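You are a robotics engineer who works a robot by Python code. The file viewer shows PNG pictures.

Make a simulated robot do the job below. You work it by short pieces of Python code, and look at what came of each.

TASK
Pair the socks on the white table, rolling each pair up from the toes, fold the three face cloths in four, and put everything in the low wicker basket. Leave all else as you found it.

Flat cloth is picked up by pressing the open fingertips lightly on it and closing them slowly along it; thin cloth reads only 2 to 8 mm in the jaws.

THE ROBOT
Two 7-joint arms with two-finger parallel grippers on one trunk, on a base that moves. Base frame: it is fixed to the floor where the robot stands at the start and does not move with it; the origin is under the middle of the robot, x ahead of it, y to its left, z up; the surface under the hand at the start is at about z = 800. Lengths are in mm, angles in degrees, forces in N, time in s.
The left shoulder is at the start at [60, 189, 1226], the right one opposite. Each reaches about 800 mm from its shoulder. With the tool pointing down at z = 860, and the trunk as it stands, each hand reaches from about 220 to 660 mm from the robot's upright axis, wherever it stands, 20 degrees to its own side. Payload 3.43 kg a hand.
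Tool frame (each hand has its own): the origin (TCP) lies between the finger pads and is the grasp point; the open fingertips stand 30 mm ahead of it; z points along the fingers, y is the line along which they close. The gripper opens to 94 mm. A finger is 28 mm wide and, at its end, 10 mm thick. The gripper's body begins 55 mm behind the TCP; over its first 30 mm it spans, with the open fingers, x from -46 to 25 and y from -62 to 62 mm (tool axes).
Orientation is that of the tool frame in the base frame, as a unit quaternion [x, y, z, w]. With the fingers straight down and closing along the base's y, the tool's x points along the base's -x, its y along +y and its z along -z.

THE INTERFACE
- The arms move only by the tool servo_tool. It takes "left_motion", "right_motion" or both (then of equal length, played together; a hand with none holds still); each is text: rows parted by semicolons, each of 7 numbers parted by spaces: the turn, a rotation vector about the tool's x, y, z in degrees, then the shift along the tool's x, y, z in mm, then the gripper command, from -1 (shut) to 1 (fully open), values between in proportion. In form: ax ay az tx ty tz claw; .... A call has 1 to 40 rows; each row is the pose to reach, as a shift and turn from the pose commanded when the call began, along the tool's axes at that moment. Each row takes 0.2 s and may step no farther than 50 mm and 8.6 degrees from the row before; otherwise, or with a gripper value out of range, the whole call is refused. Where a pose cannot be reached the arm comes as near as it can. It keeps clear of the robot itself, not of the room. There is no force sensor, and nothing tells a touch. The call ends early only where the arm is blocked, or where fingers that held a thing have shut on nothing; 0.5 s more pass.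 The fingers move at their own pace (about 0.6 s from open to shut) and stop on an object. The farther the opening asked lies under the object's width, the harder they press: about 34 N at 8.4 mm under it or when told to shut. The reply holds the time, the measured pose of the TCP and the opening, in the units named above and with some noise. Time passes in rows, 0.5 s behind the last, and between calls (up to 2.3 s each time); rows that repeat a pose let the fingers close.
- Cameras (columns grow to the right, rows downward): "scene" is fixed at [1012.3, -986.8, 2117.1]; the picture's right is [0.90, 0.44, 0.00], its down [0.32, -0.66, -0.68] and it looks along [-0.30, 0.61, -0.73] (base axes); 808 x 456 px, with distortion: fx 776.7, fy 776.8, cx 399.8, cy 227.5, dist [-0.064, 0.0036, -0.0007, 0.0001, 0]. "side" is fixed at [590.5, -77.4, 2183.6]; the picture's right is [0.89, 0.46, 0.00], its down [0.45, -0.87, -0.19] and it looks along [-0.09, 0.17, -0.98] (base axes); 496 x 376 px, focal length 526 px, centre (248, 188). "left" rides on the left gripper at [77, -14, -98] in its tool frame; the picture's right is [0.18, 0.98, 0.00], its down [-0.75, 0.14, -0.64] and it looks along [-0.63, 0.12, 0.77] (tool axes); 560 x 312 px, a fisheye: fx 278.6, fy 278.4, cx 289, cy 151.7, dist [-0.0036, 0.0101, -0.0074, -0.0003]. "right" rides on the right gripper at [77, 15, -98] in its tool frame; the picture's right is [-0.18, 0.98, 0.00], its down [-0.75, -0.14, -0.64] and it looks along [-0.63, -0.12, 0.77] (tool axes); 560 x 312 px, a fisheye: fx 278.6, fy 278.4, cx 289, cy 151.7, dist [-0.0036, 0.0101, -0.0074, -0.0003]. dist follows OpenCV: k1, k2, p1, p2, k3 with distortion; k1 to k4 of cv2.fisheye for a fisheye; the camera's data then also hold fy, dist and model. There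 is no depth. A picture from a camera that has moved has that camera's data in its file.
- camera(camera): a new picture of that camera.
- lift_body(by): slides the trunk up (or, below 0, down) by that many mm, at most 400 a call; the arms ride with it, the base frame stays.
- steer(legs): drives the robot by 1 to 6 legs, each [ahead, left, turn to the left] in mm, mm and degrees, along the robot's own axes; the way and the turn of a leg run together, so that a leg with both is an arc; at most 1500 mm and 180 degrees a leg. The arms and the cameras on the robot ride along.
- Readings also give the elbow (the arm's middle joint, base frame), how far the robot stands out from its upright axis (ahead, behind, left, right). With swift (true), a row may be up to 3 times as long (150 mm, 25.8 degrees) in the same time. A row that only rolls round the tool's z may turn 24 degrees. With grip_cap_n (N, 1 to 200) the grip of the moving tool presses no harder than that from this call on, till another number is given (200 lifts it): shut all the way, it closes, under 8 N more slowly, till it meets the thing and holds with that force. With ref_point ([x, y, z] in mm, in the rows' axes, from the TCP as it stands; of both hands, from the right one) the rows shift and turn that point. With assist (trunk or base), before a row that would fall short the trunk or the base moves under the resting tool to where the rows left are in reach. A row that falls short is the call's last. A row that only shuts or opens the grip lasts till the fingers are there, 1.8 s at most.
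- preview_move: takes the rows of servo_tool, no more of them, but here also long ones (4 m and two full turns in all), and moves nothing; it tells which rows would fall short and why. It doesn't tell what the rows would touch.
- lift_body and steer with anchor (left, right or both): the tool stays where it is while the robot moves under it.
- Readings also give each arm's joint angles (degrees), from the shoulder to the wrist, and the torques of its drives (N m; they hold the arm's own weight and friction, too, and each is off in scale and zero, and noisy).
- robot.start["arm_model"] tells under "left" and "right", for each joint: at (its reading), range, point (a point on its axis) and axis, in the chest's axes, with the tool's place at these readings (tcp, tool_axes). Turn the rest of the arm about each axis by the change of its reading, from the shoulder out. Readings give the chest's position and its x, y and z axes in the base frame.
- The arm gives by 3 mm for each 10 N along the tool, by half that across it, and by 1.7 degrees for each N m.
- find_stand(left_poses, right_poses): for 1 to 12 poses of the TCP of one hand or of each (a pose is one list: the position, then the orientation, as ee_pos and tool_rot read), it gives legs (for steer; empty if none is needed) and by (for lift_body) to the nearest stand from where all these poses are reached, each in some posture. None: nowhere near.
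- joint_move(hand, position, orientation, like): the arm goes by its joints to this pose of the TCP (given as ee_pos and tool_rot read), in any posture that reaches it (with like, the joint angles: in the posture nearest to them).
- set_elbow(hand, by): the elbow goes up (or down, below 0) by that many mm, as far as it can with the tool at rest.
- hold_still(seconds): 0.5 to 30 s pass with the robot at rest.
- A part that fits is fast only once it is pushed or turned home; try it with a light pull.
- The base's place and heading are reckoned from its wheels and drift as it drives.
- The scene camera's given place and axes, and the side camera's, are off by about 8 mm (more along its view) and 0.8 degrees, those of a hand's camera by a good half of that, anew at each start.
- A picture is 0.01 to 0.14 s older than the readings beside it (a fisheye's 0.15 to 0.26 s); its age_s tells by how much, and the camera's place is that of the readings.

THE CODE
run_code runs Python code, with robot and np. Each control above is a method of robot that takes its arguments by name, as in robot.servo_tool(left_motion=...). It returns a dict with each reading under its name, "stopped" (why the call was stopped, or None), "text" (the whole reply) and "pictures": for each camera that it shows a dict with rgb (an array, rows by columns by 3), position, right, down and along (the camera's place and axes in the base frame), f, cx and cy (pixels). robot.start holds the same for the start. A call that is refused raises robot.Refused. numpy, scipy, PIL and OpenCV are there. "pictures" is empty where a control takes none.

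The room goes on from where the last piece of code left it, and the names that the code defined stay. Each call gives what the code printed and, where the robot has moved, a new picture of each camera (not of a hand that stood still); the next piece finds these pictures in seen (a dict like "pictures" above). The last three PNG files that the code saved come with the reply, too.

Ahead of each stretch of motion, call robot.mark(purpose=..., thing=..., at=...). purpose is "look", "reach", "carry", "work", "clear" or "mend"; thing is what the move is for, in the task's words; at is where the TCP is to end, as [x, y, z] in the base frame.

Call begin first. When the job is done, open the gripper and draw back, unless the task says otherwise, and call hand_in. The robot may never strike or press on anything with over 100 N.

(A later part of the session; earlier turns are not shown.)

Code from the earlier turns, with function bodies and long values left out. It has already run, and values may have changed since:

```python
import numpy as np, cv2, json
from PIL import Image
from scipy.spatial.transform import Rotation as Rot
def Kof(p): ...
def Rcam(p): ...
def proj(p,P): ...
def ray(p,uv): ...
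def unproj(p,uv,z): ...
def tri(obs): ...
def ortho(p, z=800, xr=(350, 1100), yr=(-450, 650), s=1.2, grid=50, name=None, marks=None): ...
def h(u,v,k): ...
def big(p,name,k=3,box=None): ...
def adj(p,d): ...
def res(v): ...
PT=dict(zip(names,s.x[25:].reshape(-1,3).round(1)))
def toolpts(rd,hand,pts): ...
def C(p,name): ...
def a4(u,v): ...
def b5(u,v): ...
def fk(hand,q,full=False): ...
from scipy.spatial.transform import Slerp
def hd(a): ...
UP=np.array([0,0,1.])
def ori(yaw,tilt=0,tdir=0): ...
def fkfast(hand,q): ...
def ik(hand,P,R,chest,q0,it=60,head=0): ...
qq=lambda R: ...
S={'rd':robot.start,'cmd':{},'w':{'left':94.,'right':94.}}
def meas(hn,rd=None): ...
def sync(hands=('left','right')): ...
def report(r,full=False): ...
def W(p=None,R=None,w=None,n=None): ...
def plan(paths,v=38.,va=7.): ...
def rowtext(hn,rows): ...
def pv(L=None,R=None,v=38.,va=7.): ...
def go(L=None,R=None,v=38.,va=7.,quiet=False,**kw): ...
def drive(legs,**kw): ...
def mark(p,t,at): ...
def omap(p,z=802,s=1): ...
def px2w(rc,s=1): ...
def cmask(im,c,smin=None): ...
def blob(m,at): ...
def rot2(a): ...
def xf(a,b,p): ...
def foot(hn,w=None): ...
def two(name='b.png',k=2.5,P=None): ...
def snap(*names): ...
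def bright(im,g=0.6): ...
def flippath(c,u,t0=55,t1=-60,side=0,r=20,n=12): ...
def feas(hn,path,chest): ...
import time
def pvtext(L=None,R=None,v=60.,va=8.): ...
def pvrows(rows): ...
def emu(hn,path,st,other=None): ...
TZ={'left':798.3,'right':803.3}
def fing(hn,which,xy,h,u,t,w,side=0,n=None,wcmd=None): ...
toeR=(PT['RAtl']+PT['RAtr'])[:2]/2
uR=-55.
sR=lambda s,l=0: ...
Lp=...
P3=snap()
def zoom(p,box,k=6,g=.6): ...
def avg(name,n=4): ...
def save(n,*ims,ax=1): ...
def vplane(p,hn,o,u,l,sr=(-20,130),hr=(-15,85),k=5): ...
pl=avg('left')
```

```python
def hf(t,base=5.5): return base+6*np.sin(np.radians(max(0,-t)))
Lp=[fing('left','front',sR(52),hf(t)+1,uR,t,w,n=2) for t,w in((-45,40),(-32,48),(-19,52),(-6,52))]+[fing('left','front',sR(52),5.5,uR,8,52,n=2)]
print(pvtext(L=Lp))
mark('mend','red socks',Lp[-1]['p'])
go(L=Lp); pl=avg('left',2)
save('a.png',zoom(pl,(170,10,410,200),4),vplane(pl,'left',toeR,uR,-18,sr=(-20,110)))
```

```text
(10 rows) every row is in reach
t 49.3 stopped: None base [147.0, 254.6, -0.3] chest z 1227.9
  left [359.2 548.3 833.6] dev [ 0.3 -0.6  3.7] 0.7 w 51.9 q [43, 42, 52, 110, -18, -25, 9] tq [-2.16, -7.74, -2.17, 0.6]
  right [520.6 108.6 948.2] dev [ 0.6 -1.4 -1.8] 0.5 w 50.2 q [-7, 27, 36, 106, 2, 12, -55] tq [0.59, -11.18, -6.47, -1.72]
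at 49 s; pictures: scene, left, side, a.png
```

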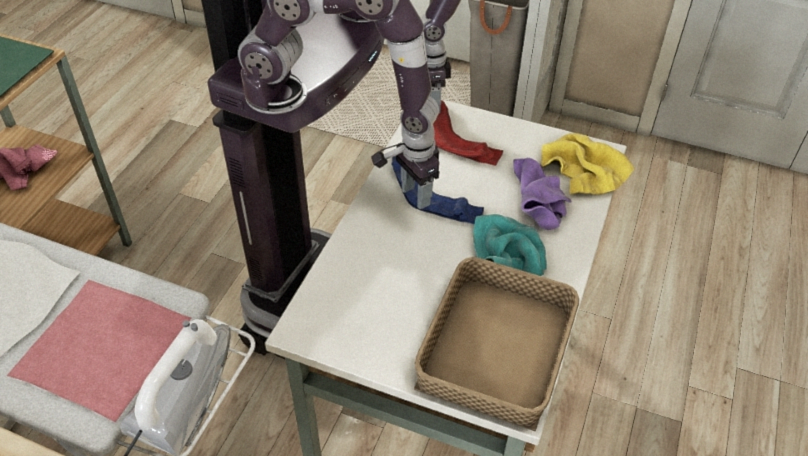

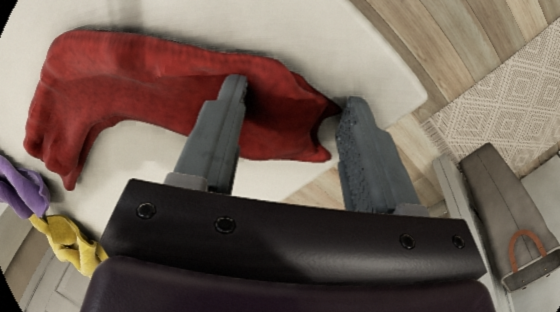

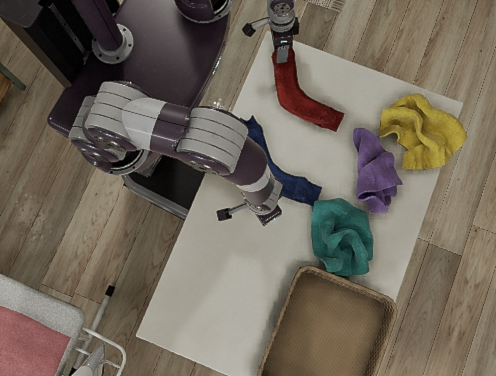

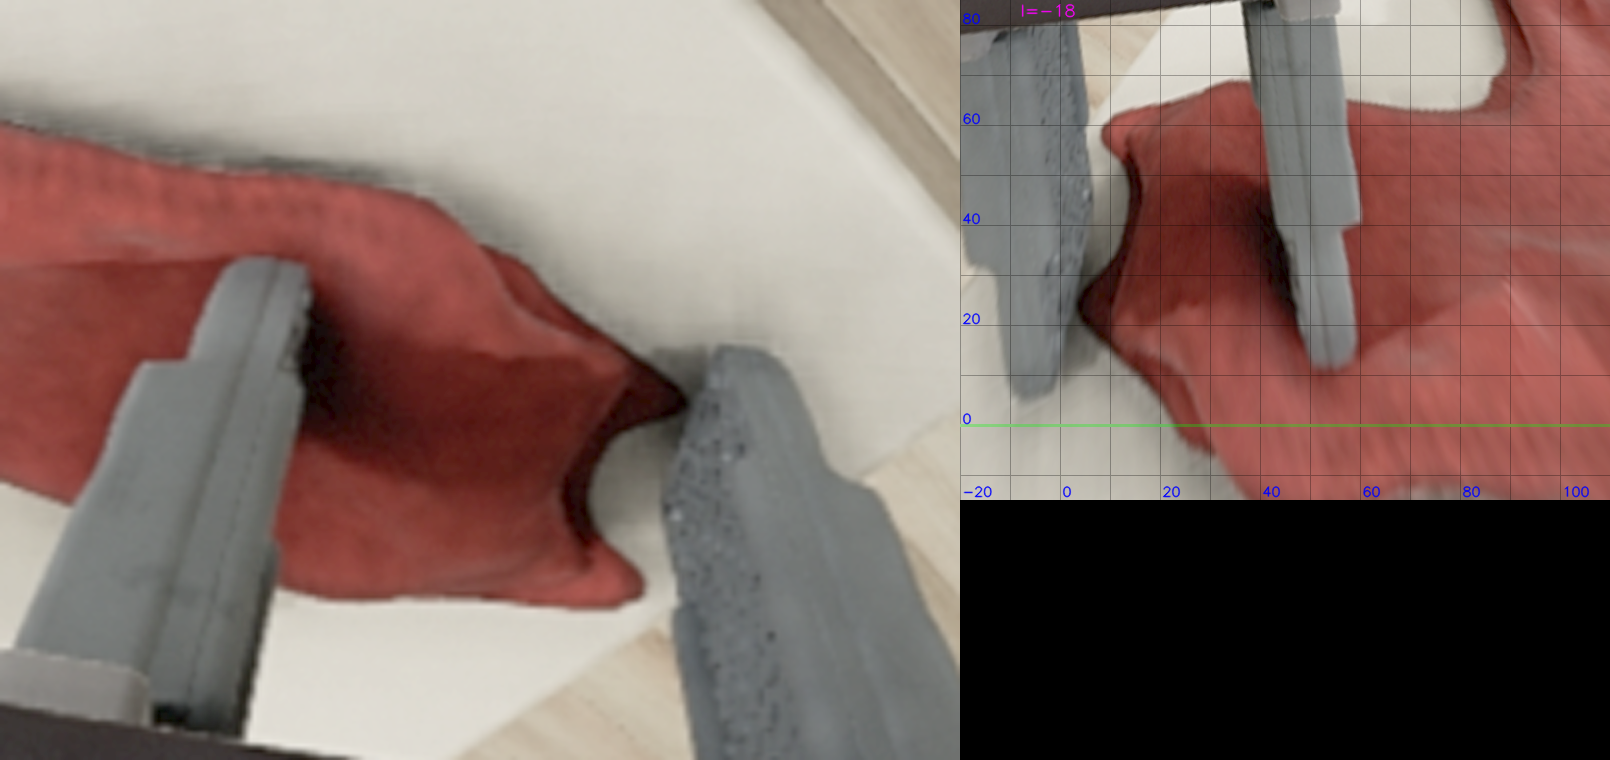

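```python
def sl(p,hn,uv,o,u,l):
    d=ray(p,uv)[0]; O=np.array([o[0],o[1],TZ[hn]]); n=hd(u+90); t=(l-(p['position']-O)@n)/(d@n); X=p['position']+t*d-O
    return round(X@hd(u),1),round(X[2],1)
z4=lambda x,y:(170+(x+.5)/4-.5,10+(y+.5)/4-.5)
for n,uv,ls in[('near horn low',z4(690,405),(-20,-17,-14)),('far horn low',z4(645,590),(14,17,20)),('notch low',z4(590,490),(0,)),('near horn top',z4(632,372),(-20,-17)),('rear tip near',z4(714,347),(-14,)),('rear tip far',z4(662,500),(14,)),('front tip near',z4(305,265),(-14,))]:
    print(n,[sl(pl,'left',uv,toeR,uR,l) for l in ls])
save('a.png',zoom(avg('right'),(440,150,560,240),8))
```

```text
near horn low [(np.float64(3.8), np.float64(27.9)), (np.float64(2.7), np.float64(22.4)), (np.float64(1.6), np.float64(16.9))]
far horn low [(np.float64(-0.9), np.float64(18.3)), (np.float64(-1.7), np.float64(14.5)), (np.float64(-2.6), np.float64(10.8))]
notch low [(np.float64(10.3), np.float64(19.0))]
near horn top [(np.float64(10.4), np.float64(23.8)), (np.float64(9.6), np.float64(18.1))]
rear tip near [(np.float64(-2.4), np.float64(-0.6))]
rear tip far [(np.float64(-3.3), np.float64(-3.6))]
front tip near [(np.float64(52.4), np.float64(3.6))]
at 49 s; pictures: a.png
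```

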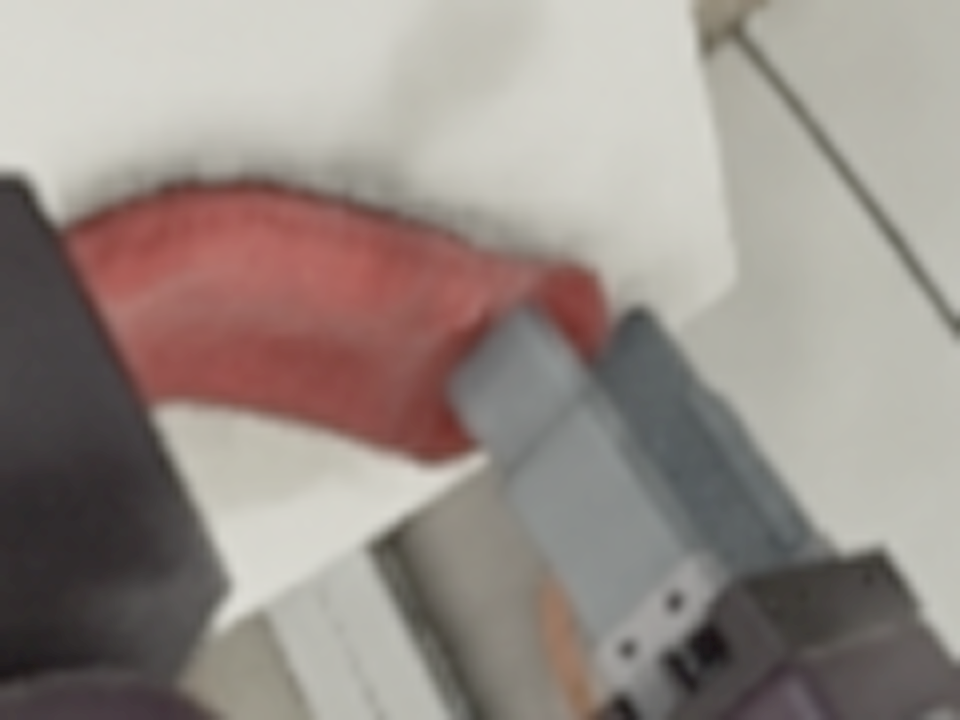

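```python
def sp(hn,which,o,u,s,h,t,w,n=None,l=0,wcmd=None,side=0):
    return fing(hn,which,np.array(o)+hd(u)[:2]*s+hd(u+90)[:2]*l,h,u,t,w,side=side,n=n,wcmd=wcmd)
f=lambda which,s,h,t,w,n=None,**k: sp('left',which,toeR,uR,s,h,t,w,n,**k)
Lp=[f('front',52,7,8,36,4),f('front',52,7,-5,33,2),f('front',52,9,-18,31,2),f('front',52,10,-31,30,2),f('front',53,11,-44,28,2),f('front',58,13,-48,18,2),f('front',63,16,-50,6,3,wcmd=0),W(n=1)]
print(pvtext(L=Lp))
mark('work','red socks',Lp[-2]['p'])
go(L=Lp); pl=avg('left',2)
save('a.png',zoom(pl,(170,10,410,200),4),vplane(pl,'left',toeR,uR,-25,sr=(0,130)))
```

```text
(18 rows) every row is in reach
t 53.9 stopped: None base [147.0, 254.7, -0.3] chest z 1227.6
  left [394.8 497.7 835.1] dev [ 0.4 -0.4 -0.8] 0.3 w 3.5 q [-16, 80, 4, 110, 130, -40, -75] tq [-1.79, -13.33, -3.86, 1.79]
  right [520.6 108.6 948.3] dev [ 0.6 -1.4 -1.7] 0.4 w 50.2 q [-7, 26, 36, 106, 2, 12, -54] tq [0.27, -10.68, -6.48, -1.88]
at 54 s; pictures: scene, left, side, a.png
```

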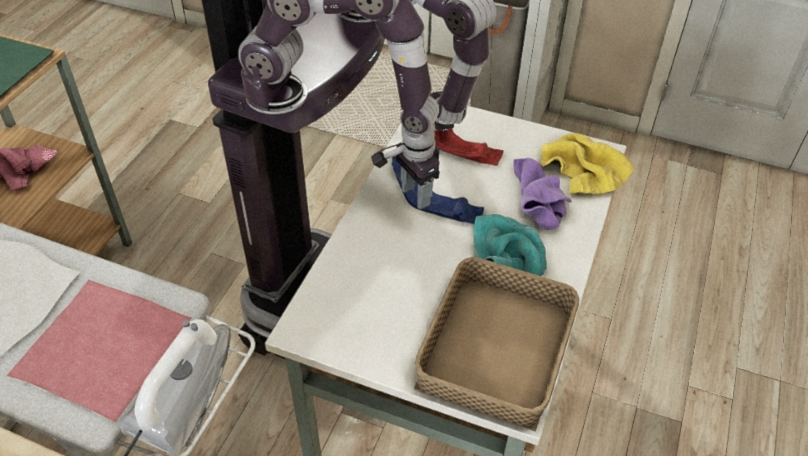

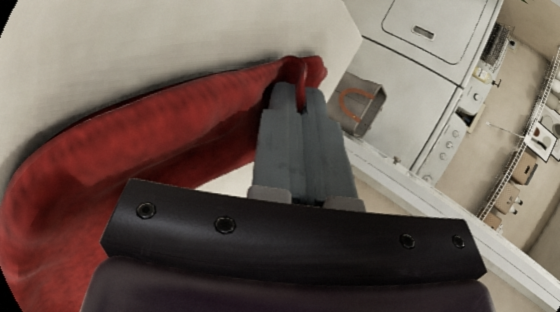

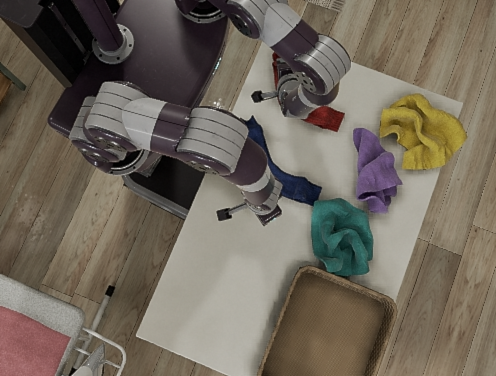

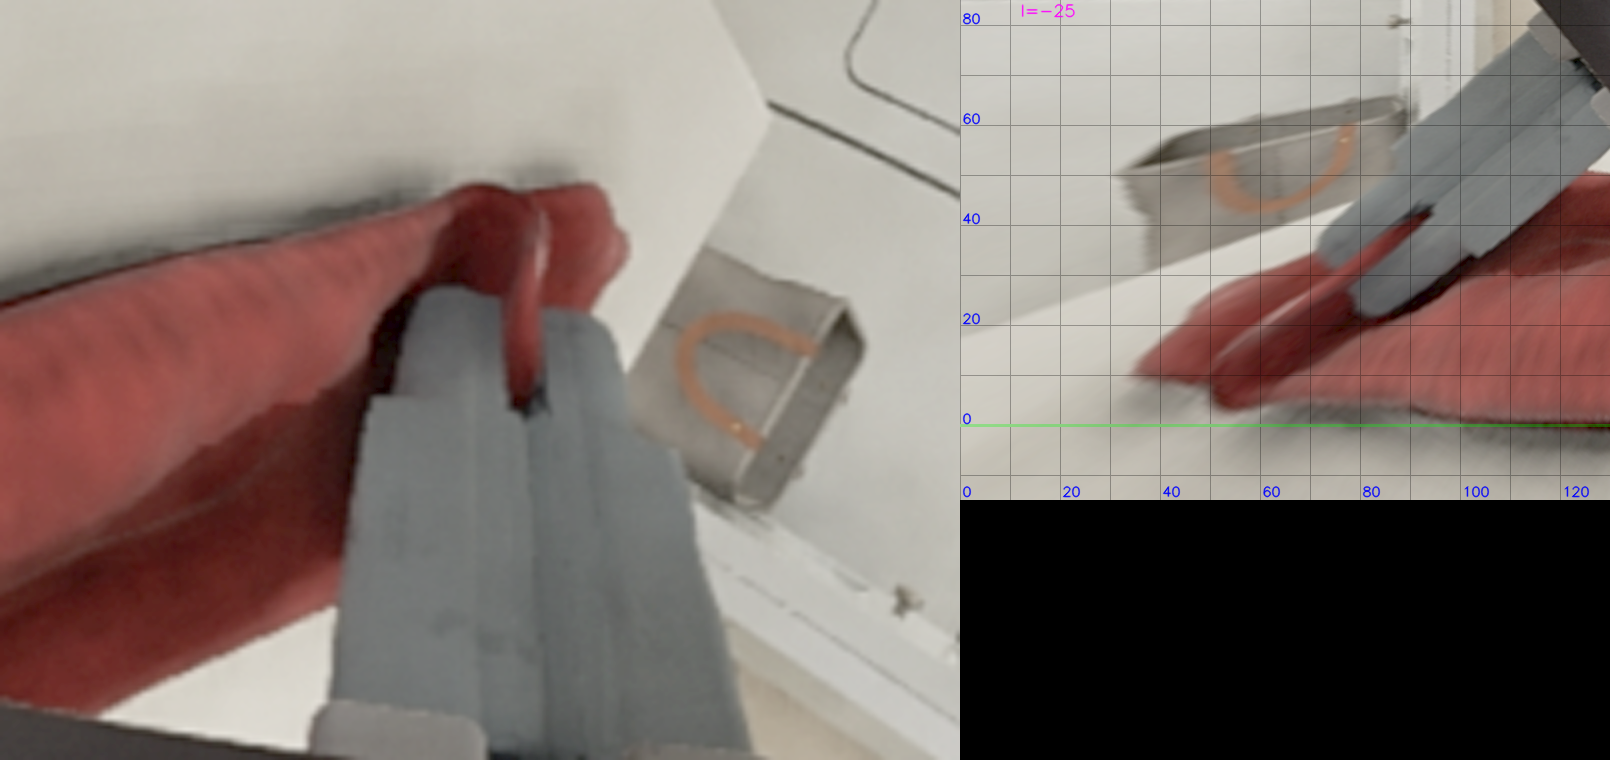

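```python
Lp=[f('rear',68,24,-52,4,2,wcmd=0),f('rear',68,25,-42,14,2),f('rear',68,24,-28,24,2),f('rear',67,22,-14,36,2),f('rear',66,18,0,46,2),f('rear',65,8,10,48,3),W(n=1)]
print(pvtext(L=Lp))
mark('work','red socks',Lp[-2]['p'])
go(L=Lp); pl=avg('left',2)
save('a.png',zoom(pl,(170,10,410,200),4),vplane(pl,'left',toeR,uR,-25,sr=(10,140)))
```

```text
(14 rows) every row is in reach
t 57.0 stopped: None base [147.0, 254.6, -0.3] chest z 1226.3
  left [394.  498.4 839.2] dev [-0.1 -0.3 -0.8] 0.6 w 45.5 q [26, 29, 69, 100, -27, -22, 34] tq [-1.79, -9.33, -4.15, 0.84]
  right [520.7 109.  948.4] dev [ 0.7 -1.  -1.6] 0.4 w 50.2 q [-7, 27, 35, 107, 2, 11, -54] tq [0.26, -10.75, -6.65, -2.04]
at 57 s; pictures: scene, left, side, a.png
```

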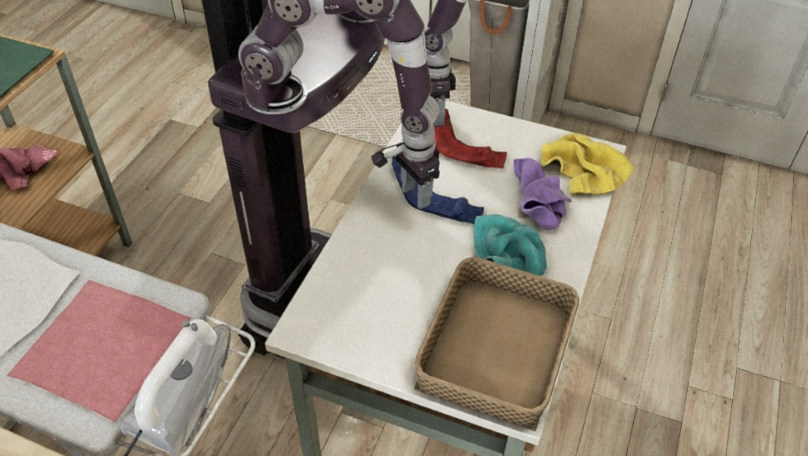

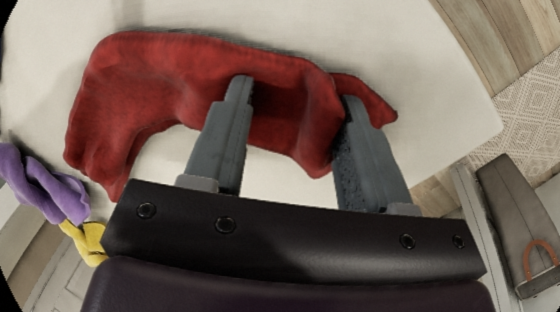

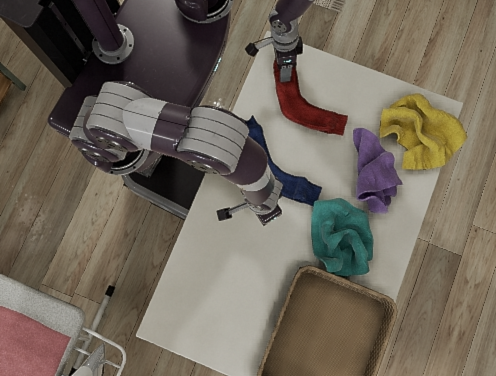

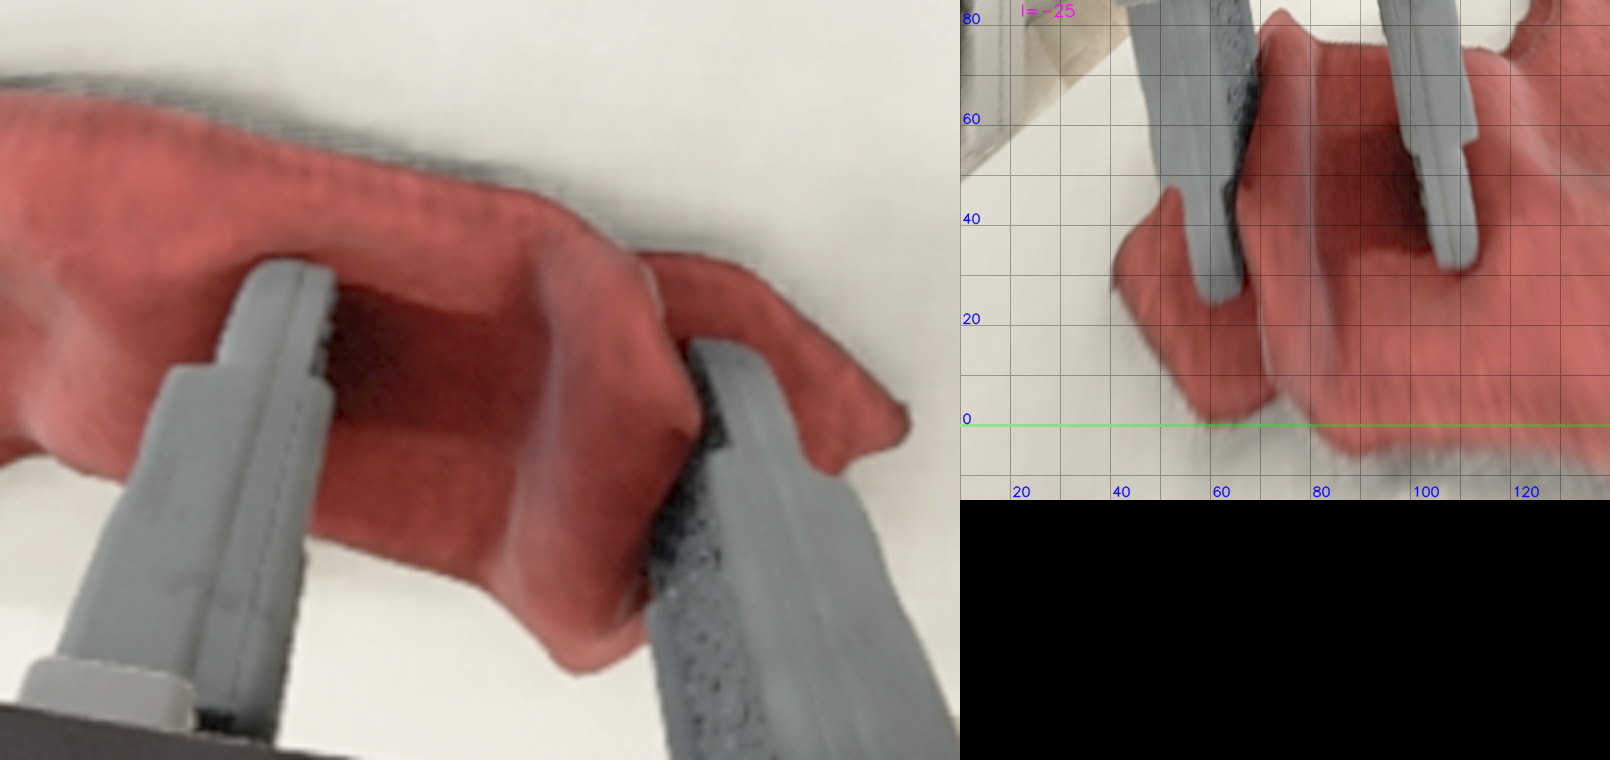

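```python
Lp=[f('rear',60,40,8,56,3),f('rear',35,48,4,88,3)]
mark('mend','red socks',Lp[-1]['p'])
go(L=Lp); pl=avg('left',2)
save('a.png',zoom(pl,(120,0,440,190),3.4),bright(ortho(pl,z=803,xr=(320,560),yr=(380,600),s=2.7)))
save('b.png',zoom(avg('side'),(240,20,360,140),6),zoom(avg('right'),(430,150,560,240),7))
```

```text
t 58.7 stopped: None base [147.0, 254.7, -0.3] chest z 1226.3
  left [389.9 503.8 879.1] dev [-0.4 -0.3 -0.2] 0.2 w 87.6 q [22, 17, 69, 106, -16, -14, 29] tq [-1.46, -8.7, -4.89, 0.38]
  right [520.6 109.  948.4] dev [ 0.6 -1.  -1.6] 0.4 w 50.2 q [-7, 27, 35, 107, 2, 11, -54] tq [0.51, -10.92, -6.77, -2.08]
at 59 s; pictures: scene, left, side, a.png, b.png
```

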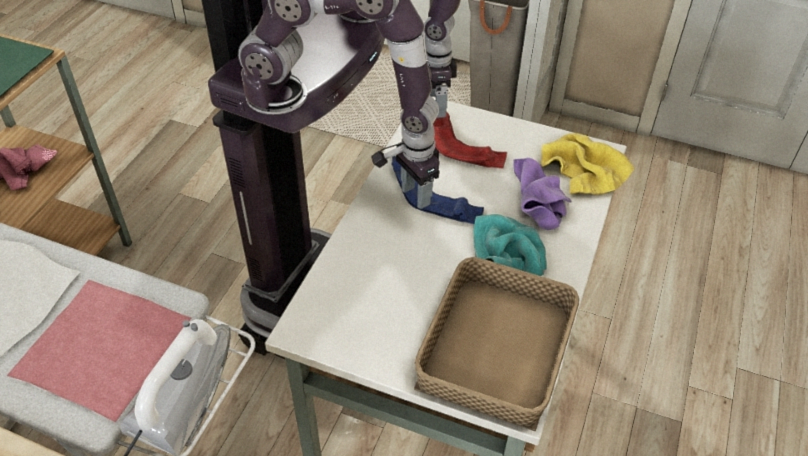

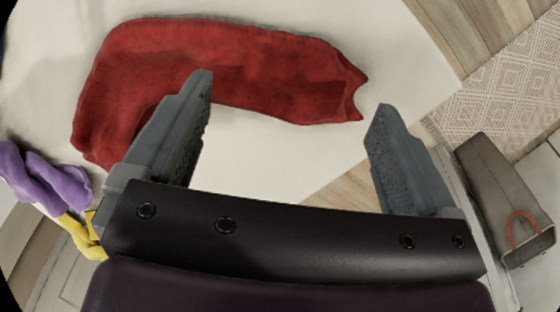

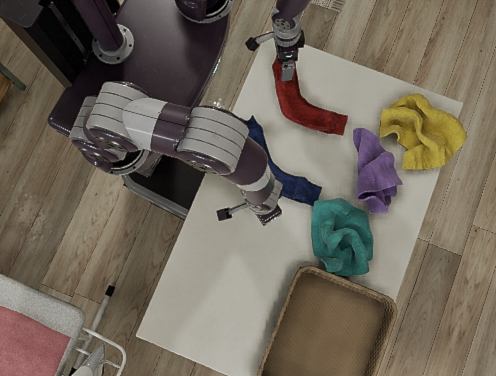

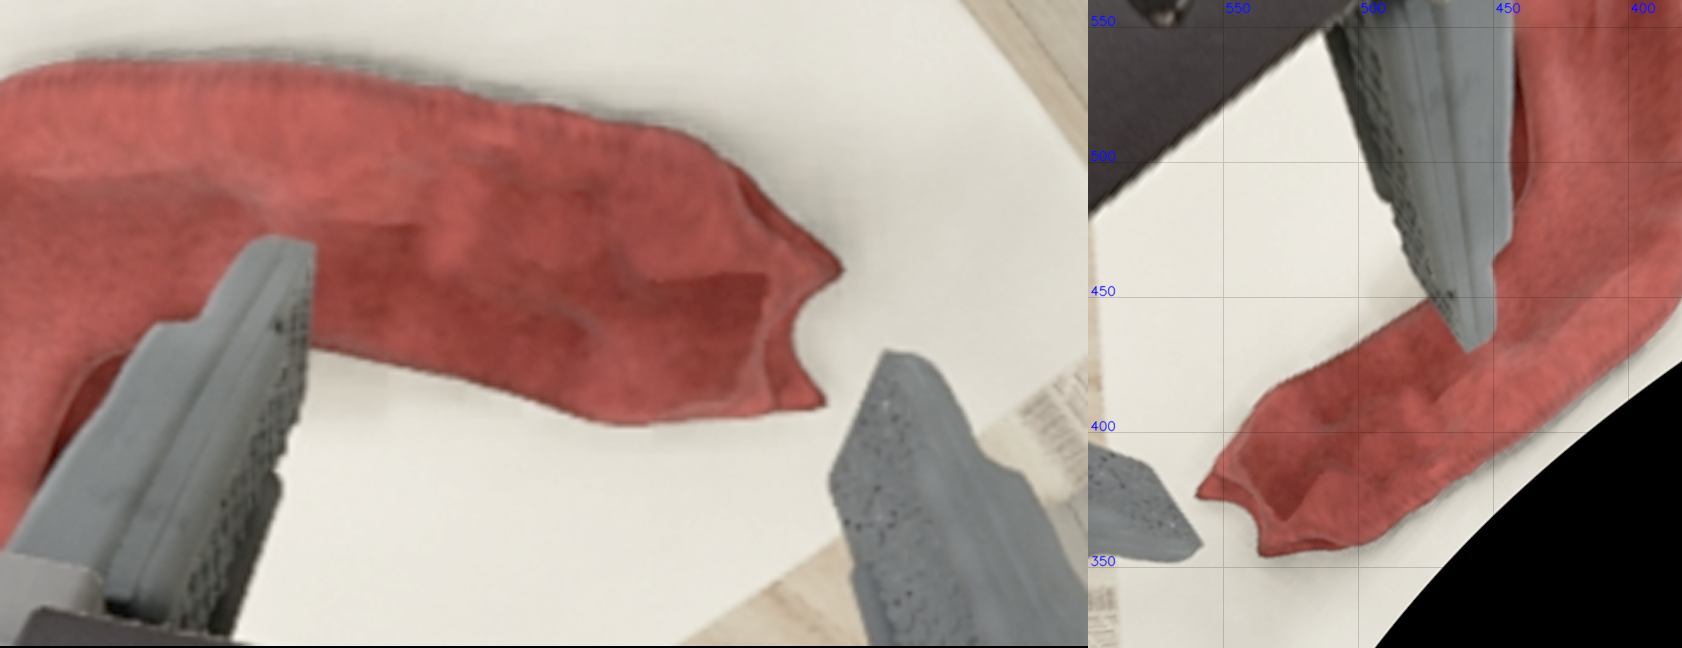

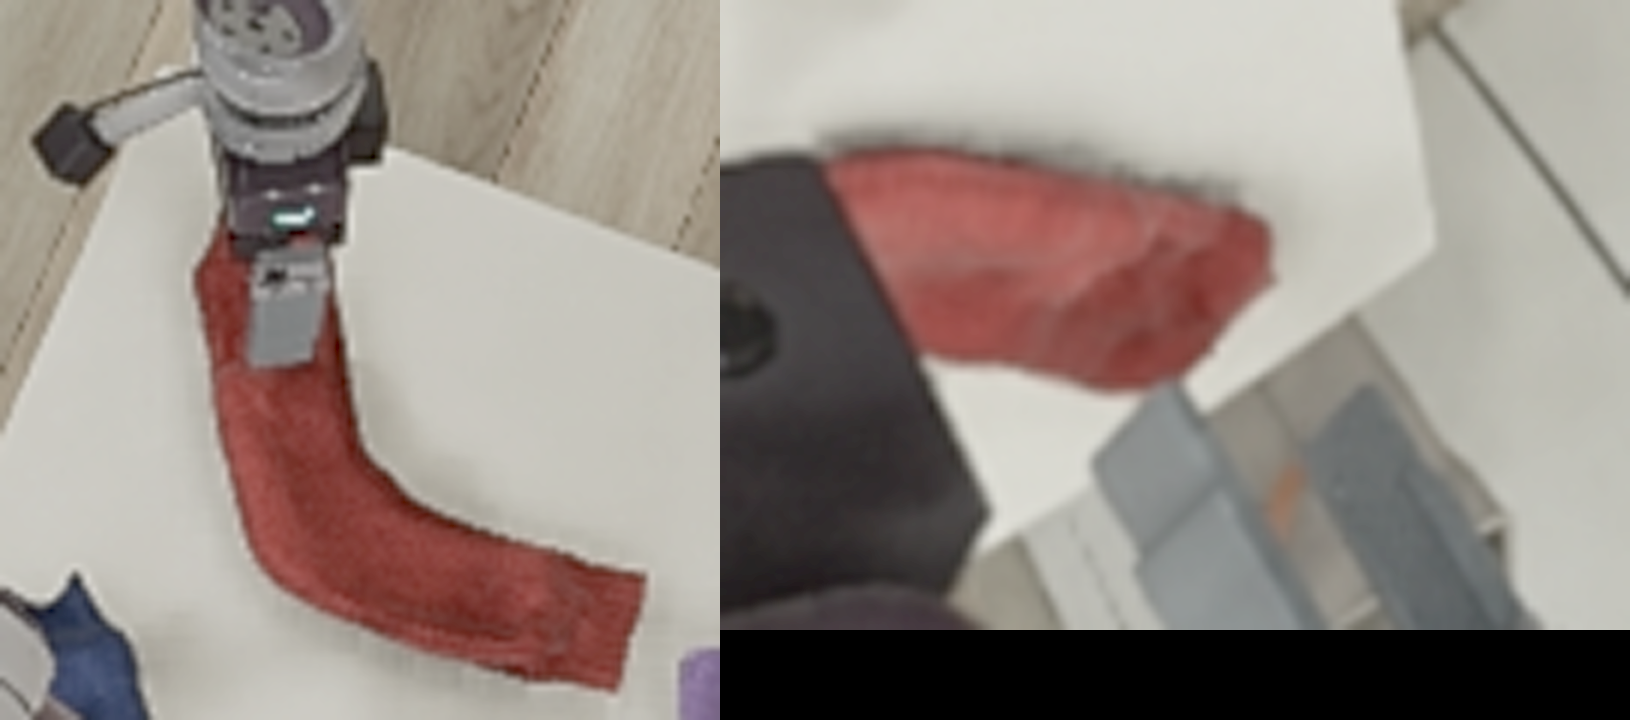

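```python
toeB=(PT['BAtl']+PT['BAtr'])[:2]/2; uB=-49.5
sync()
def emu2(hn,wps,show=400):
    return pvtext(**{'L' if hn=='left' else 'R':wps},v=90.,va=14.)[:show]
def pvlong(hn,wps,step=12.):
    p,R=S['cmd'][hn]; rows=[]; idx=[]
    for a in wps:
        p2=p if a['p'] is None else np.array(a['p'],float); R2=a['R'] or R
        n=max(1,int(np.ceil(np.degrees((R2*R.inv()).magnitude())/step))); sl_=Slerp([0,1],Rot.from_quat([R.as_quat(),R2.as_quat()]))
        rows+=[(p+(p2-p)*k/n,sl_(k/n),40) for k in range(1,n+1)]; p,R=p2,R2; idx.append(len(rows))
    if len(rows)>40: return pvlong(hn,wps,step*1.2)
    return str(idx)+' '+pvrows({hn:rows})[:420]
for heel in[(470,0),(500,0),(470,-60)]:
    heel=np.array(heel,float); uf,ul=147,90
    g=lambda u,s,h,t,w=10: sp('right','mid',heel,u,s,h,t,w,side=1)
    path=[g(uf,-60,150,0),g(uf,-60,25,0),g(uf,-35,22,-58),g(uf,-20,60,-30),g(uf,-30,18,50),g(118,0,45,0),g(ul,25,25,-58),g(ul,30,70,0),g(ul,30,22,52),g(ul,90,30,-58)]
    print(heel,pvlong('right',path))
```

```text
[470.   0.] [1, 2, 6, 8, 13, 17, 21, 25, 29, 36] right hand would fall short: row 13, 14 (row 13: joint 6 at its end (1 is at the shoulder); short by 11.0 mm and 13.0 degrees; another posture of the arm reaches the last pose; with assist the robot looks for a place from which the rows are in reach)
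[500.   0.] [1, 2, 6, 8, 13, 17, 21, 25, 29, 36] right hand would fall short: row 13, 14 (row 13: joint 6 at its end (1 is at the shoulder); short by 14.0 mm and 16.0 degrees; another posture of the arm reaches the last pose; with assist the robot looks for a place from which the rows are in reach)
[470. -60.] [1, 2, 6, 8, 13, 17, 21, 25, 29, 36] right hand would fall short: row 13, 14 (row 13: joint 6 at its end (1 is at the shoulder); short by 14.0 mm and 16.0 degrees; another posture of the arm reaches the last pose; with assist the robot looks for a place from which the rows are in reach)
at 59 s; pictures: scene, side
```

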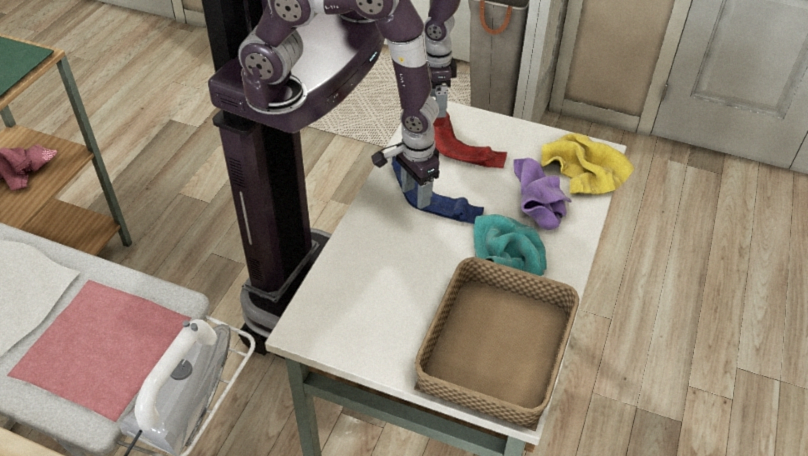

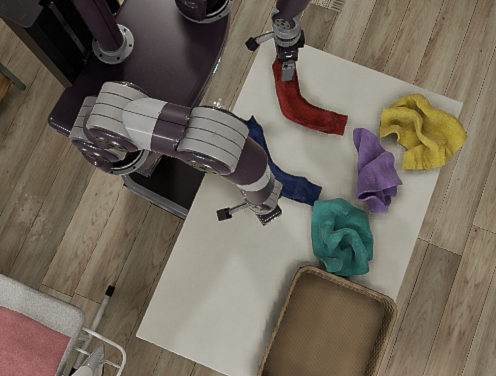

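```python
import re
def layout(hn,heel,ul,side,t3=48):
    heel=np.array(heel,float); uf=ul+57
    g=lambda u,s,h,t,w=10: sp(hn,'mid',heel,u,s,h,t,w,side=side)
    return [g(uf,-60,150,0),g(uf,-35,22,-56),g(uf,-20,60,-20),g(uf-12,-30,18,t3),g(ul+25,0,45,0),g(ul,25,25,-56),g(ul,30,70,0),g(ul,30,22,48),g(ul,90,30,-54)]
def short(txt):
    if 'every row' in txt: return 'OK'
    m=re.search(r'row (\d+): ([^;]*);',txt); idx=eval(txt[:txt.index(']')+1])
    return 'wp%d:%s'%(np.searchsorted(idx,int(m.group(1))),m.group(2)[:12].replace('the arm woul','self')) if m else txt[:80]
t0=time.time()
for ul in(30,50,70,90,-60,-80,-100,-120):
    for x in(420,460,500):
        line='ul %d x %d: '%(ul,x)
        for y in((-120,-60,0) if ul>0 else(130,60,0)):
            line+=' y%d '%y+'/'.join(short(pvlong('right',layout('right',(x,y),ul,sd_))) for sd_ in ((1,) if ul>0 else (0,1)))
        print(line)
print(time.time()-t0, robot.camera(camera='side')['t'] if 't' in robot.camera(camera='side') else '')
```

```text
ul 30 x 420:  y-120 wp5:joint 6 at i y-60 wp5:joint 6 at i y0 OK
ul 30 x 460:  y-120 wp5:joint 6 at i y-60 wp5:joint 6 at i y0 wp5:joint 6 at i
ul 30 x 500:  y-120 wp3:the arm can' y-60 wp5:joint 6 at i y0 wp5:joint 6 at i
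ul 50 x 420:  y-120 wp1:joint 3, 6 a y-60 wp1:joint 3, 6 a y0 OK
ul 50 x 460:  y-120 wp1:joint 3, 6 a y-60 wp5:joint 6 at i y0 wp5:joint 6 at i
ul 50 x 500:  y-120 wp3:the arm can' y-60 wp5:joint 6 at i y0 wp5:joint 6 at i
ul 70 x 420:  y-120 wp1:joint 3 at i y-60 wp1:joint 2, 3 a y0 OK
ul 70 x 460:  y-120 wp1:joint 3 at i y-60 wp1:joint 3, 6 a y0 wp1:joint 3, 6 a
ul 70 x 500:  y-120 wp1:joint 3, 6 a y-60 wp1:joint 3, 6 a y0 wp1:joint 3, 6 a
ul 90 x 420:  y-120 wp1:joint 3 at i y-60 wp3:joint 5 at i y0 wp1:self
ul 90 x 460:  y-120 wp3:the arm can' y-60 wp3:the arm can' y0 wp1:joint 3 at i
ul 90 x 500:  y-120 wp3:joint 6 at i y-60 wp1:joint 3 at i y0 wp1:joint 3 at i
ul -60 x 420:  y130 wp1:joint 6 at i/wp1:joint 6 at i y60 wp1:joint 6 at i/wp1:joint 6 at i y0 wp1:joint 6 at i/wp1:joint 6 at i
ul -60 x 460:  y130 wp1:joint 6 at i/wp1:joint 6 at i y60 wp1:joint 6 at i/wp1:joint 6 at i y0 wp1:joint 6 at i/wp1:joint 6 at i
ul -60 x 500:  y130 wp1:joint 6 at i/wp1:joint 6 at i y60 wp1:joint 6 at i/wp1:joint 6 at i y0 wp1:joint 6 at i/wp1:joint 6 at i
ul -80 x 420:  y130 wp0:self/wp1:joint 6 at i y60 wp1:joint 6 at i/wp1:joint 6 at i y0 wp1:joint 6 at i/wp1:joint 6 at i
ul -80 x 460:  y130 wp1:joint 6 at i/wp1:joint 6 at i y60 wp1:joint 6 at i/wp1:joint 6 at i y0 wp1:joint 6 at i/wp1:joint 6 at i
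ul -80 x 500:  y130 wp1:joint 6 at i/wp1:joint 6 at i y60 wp1:joint 6 at i/wp1:joint 6 at i y0 wp1:joint 6 at i/wp1:joint 6 at i
ul -100 x 420:  y130 wp0:self/wp3:self y60 wp0:self/wp3:self y0 wp1:joint 6 at i/wp1:joint 5 at i
ul -100 x 460:  y130 wp1:joint 6 at i/wp3:self y60 OK/OK y0 wp1:joint 6 at i/wp1:joint 5 at i
ul -100 x 500:  y130 wp1:joint 6 at i/wp1:joint 4, 7 a y60 wp1:joint 6 at i/OK y0 wp1:joint 6 at i/wp1:joint 7 at i
ul -120 x 420:  y130 wp0:self/wp8:joint 3 at i y60 wp0:self/OK y0 wp0:self/OK
ul -120 x 460:  y130 OK/OK y60 wp1:joint 6 at i/OK y0 wp1:joint 6 at i/OK
ul -120 x 500:  y130 wp1:joint 6 at i/wp0:joint 4, 7 a y60 wp1:joint 6 at i/wp1:joint 4, 7 a y0 wp1:joint 6 at i/wp1:joint 4, 7 a
55.73011231422424
at 59 s; pictures: scene, side
```

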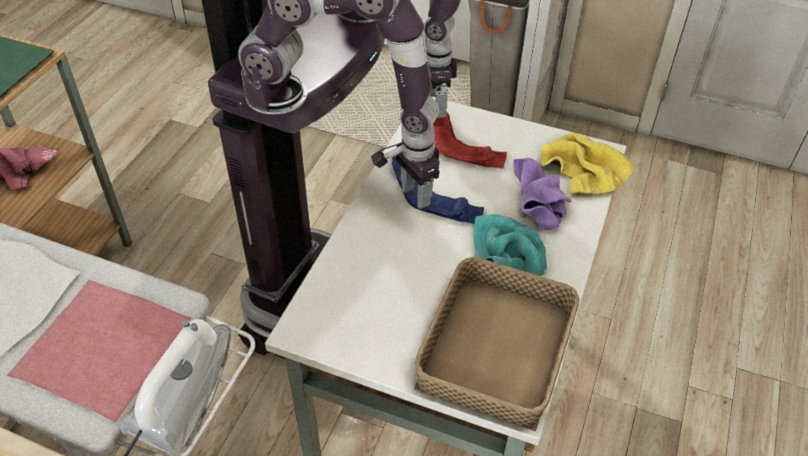

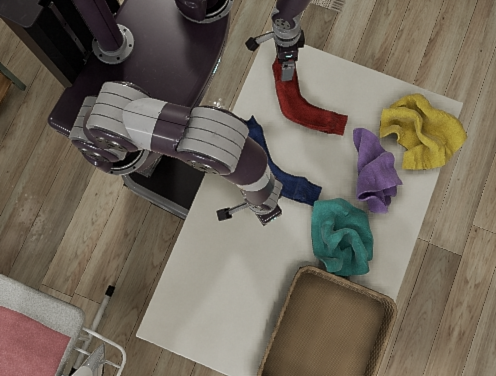

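```python
for ul in(55,70):
    for x in(400,425,450):
        line='ul %d x %d: '%(ul,x)
        for y in(0,40,80):
            line+=' y%d '%y+short(pvlong('right',layout('right',(x,y),ul,1,t3=40)))
        print(line)
fb=lambda which,s,h,t,w,n=None,**k: sp('right',which,toeB,uB,s,h,t,w,n,**k)
Rp=[fb('rear',-2,70,2,86),fb('rear',-2,25,3,86,3)]
print(pvtext(R=Rp))
```

```text
ul 55 x 400:  y0 OK y40 OK y80 wp1:self
ul 55 x 425:  y0 OK y40 OK y80 OK
ul 55 x 450:  y0 wp1:joint 6 at i y40 wp5:joint 6 at i y80 wp5:joint 6 at i
ul 70 x 400:  y0 wp1:self y40 wp1:self y80 wp1:self
ul 70 x 425:  y0 OK y40 OK y80 OK
ul 70 x 450:  y0 wp1:joint 3, 6 a y40 wp1:joint 3, 6 a y80 wp5:joint 6 at i
(12 rows) right hand would fall short: row 6, 7, 8, 9 (row 6: the arm would meet the robot's body; short by 4.0 mm and 0.0 degrees; another posture of the arm reaches the last pose; with assist the robot looks for a place from which the rows are in reach)
at 59 s; pictures: scene, side
```

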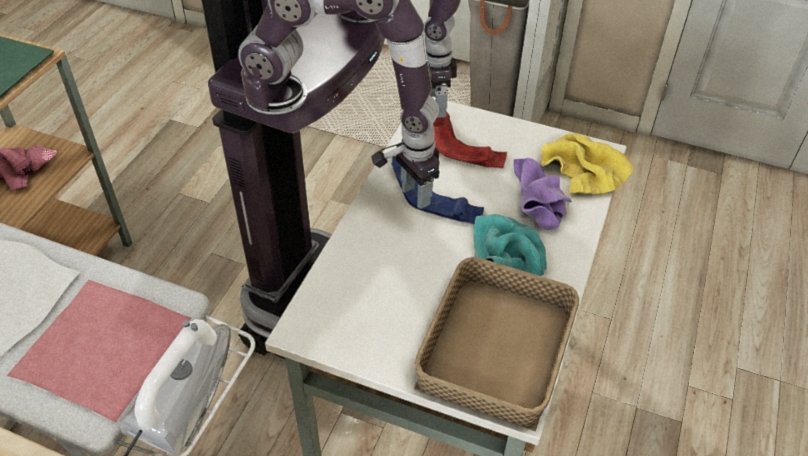

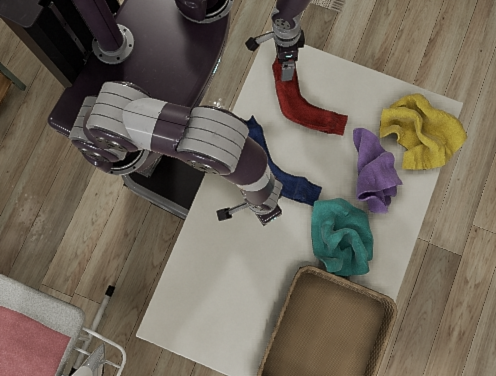

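```python
Rp=[W((470,200,895),ori(45),75),fb('rear',10,42,2,86),fb('rear',-2,18,3,86,2)]
txt=pvtext(R=Rp); print(txt)
if 'every row' in txt:
    mark('reach','blue socks',fb('rear',-2,0,3,86)['p'])
    go(R=Rp); pr=avg('right',2)
    save('a.png',zoom(pr,(120,0,440,190),3.2),bright(ortho(pr,z=806,xr=(320,540),yr=(170,390),s=2.8,marks=foot('right'))))
```

```text
(9 rows) every row is in reach
t 62.1 stopped: None base [147.0, 254.7, -0.3] chest z 1226.3
  left [389.9 504.4 878.9] dev [ 0.   0.6 -0.2] 0.1 w 87.6 q [22, 17, 69, 106, -16, -14, 29] tq [-1.35, -8.52, -4.79, 0.09]
  right [380.7 308.3 852.7] dev [ 0.2  0.1 -0.8] 0.4 w 86.1 q [-56, 32, 59, 85, 146, -5, -131] tq [0.47, -11.01, -6.47, -1.25]
at 62 s; pictures: scene, right, side, a.png
```

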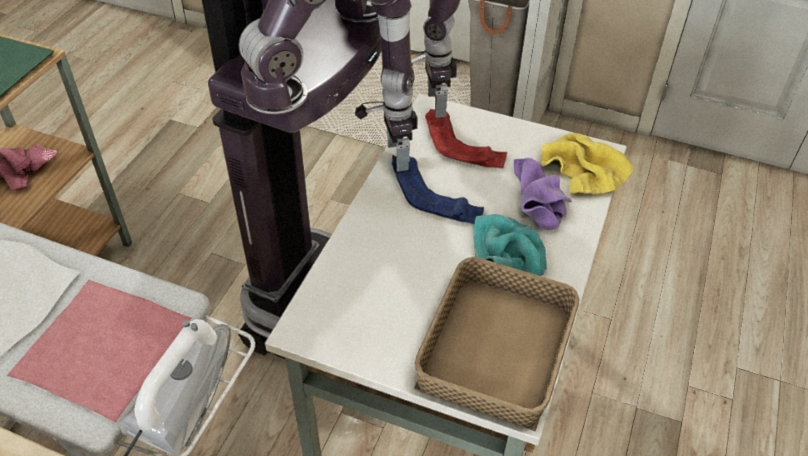

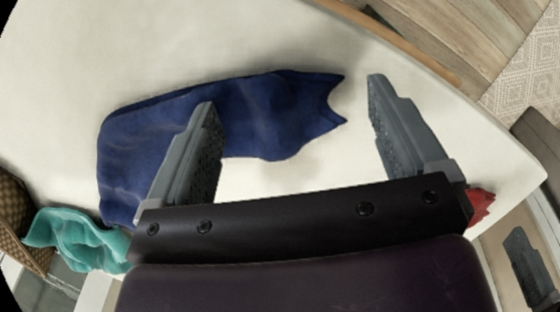

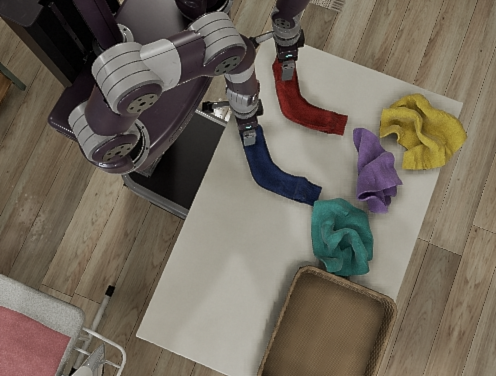

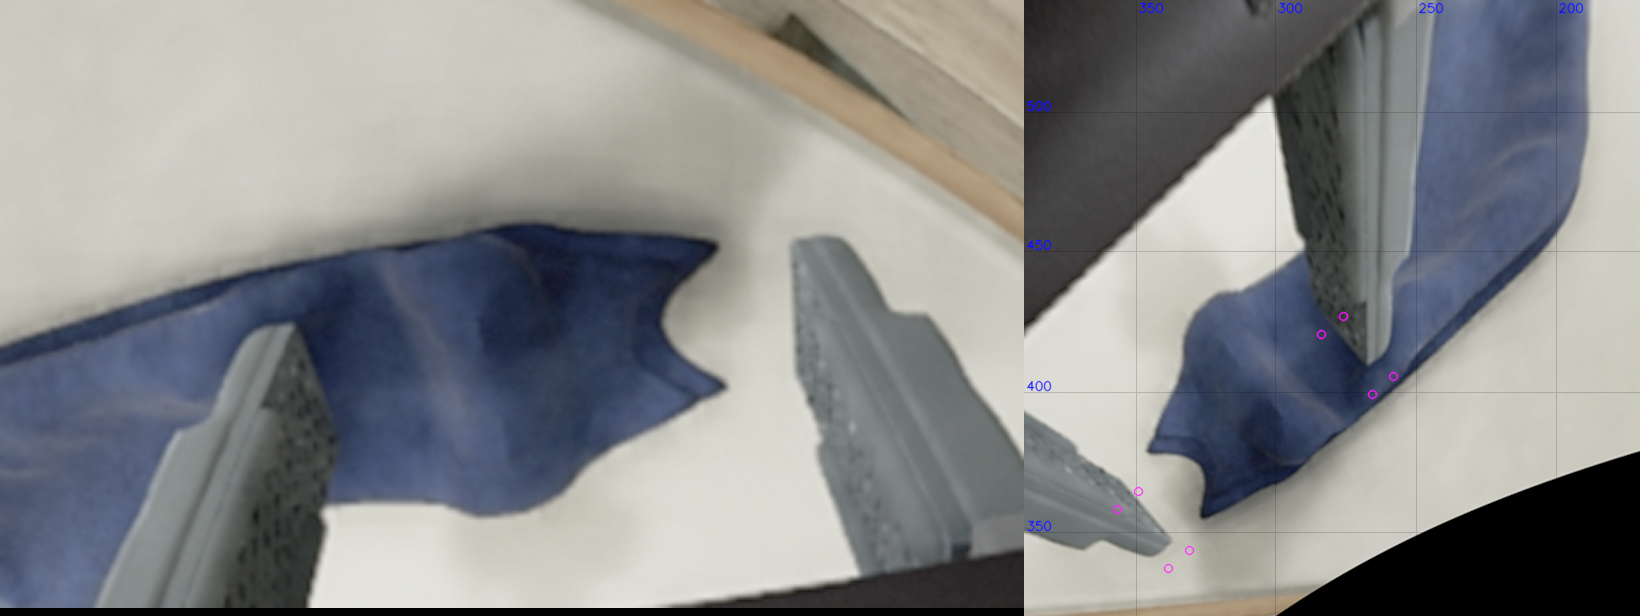

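```python
toeB=np.array([365.5,336.]); uB=-47.5
mark('work','blue socks',fb('front',86,4,8,6)['p'])
go(R=[fb('rear',0,8,3,86,2),fb('rear',0,-0.5,3,86,2),W(n=1)])
```

```text
t 63.3 stopped: None base [147.0, 254.6, -0.3] chest z 1226.4
  left [389.8 504.2 879. ] dev [-0.1  0.4 -0.1] 0.1 w 87.6 q [22, 17, 69, 106, -16, -14, 29] tq [-1.63, -8.3, -5.23, 0.18]
  right [393.4 305.7 836.1] dev [-0.   0.2  1.1] 0.5 w 86.1 q [-54, 36, 58, 83, 144, -4, -132] tq [0.58, -9.21, -5.15, -0.49]
at 63 s; pictures: scene, right, side
```

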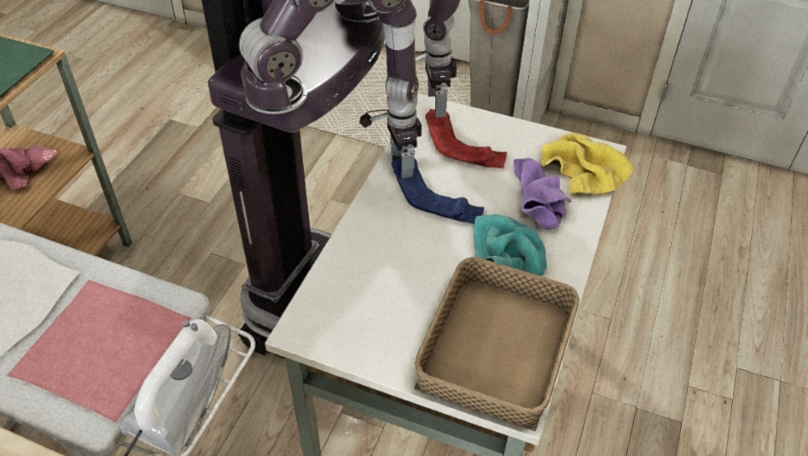

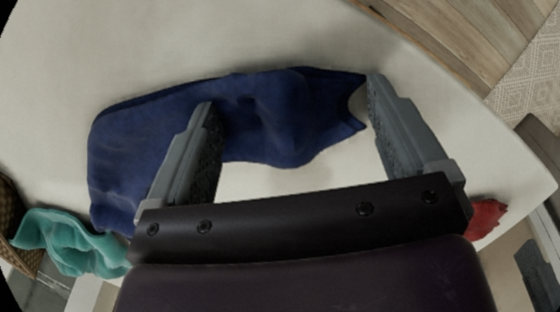

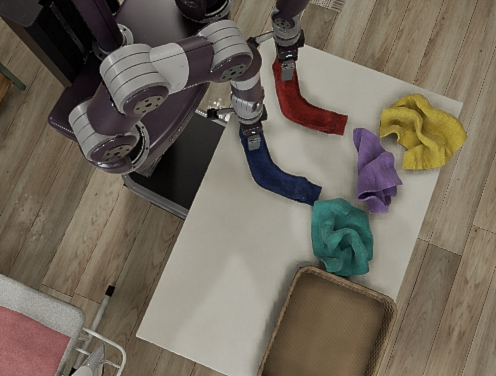

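```python
go(R=[fb('front',86,4,4,68,3),fb('front',86,4,7,42,4)]); pr=avg('right',2)
save('a.png',zoom(pr,(170,10,410,200),4),vplane(pr,'right',toeB,uB,-25,sr=(0,130)))
```

```text
t 65.0 stopped: None base [147.0, 254.7, -0.3] chest z 1226.4
  left [389.5 504.4 879. ] dev [-0.4  0.6 -0.1] 0.1 w 87.6 q [22, 17, 69, 106, -16, -14, 29] tq [-1.64, -8.74, -4.32, 0.34]
  right [406.2 290.9 836.1] dev [-0.8  0.2  1.6] 0.9 w 41.5 q [-53, 32, 66, 76, 138, -9, -128] tq [1.11, -7.83, -4.17, -1.32]
at 65 s; pictures: scene, right, side, a.png
```

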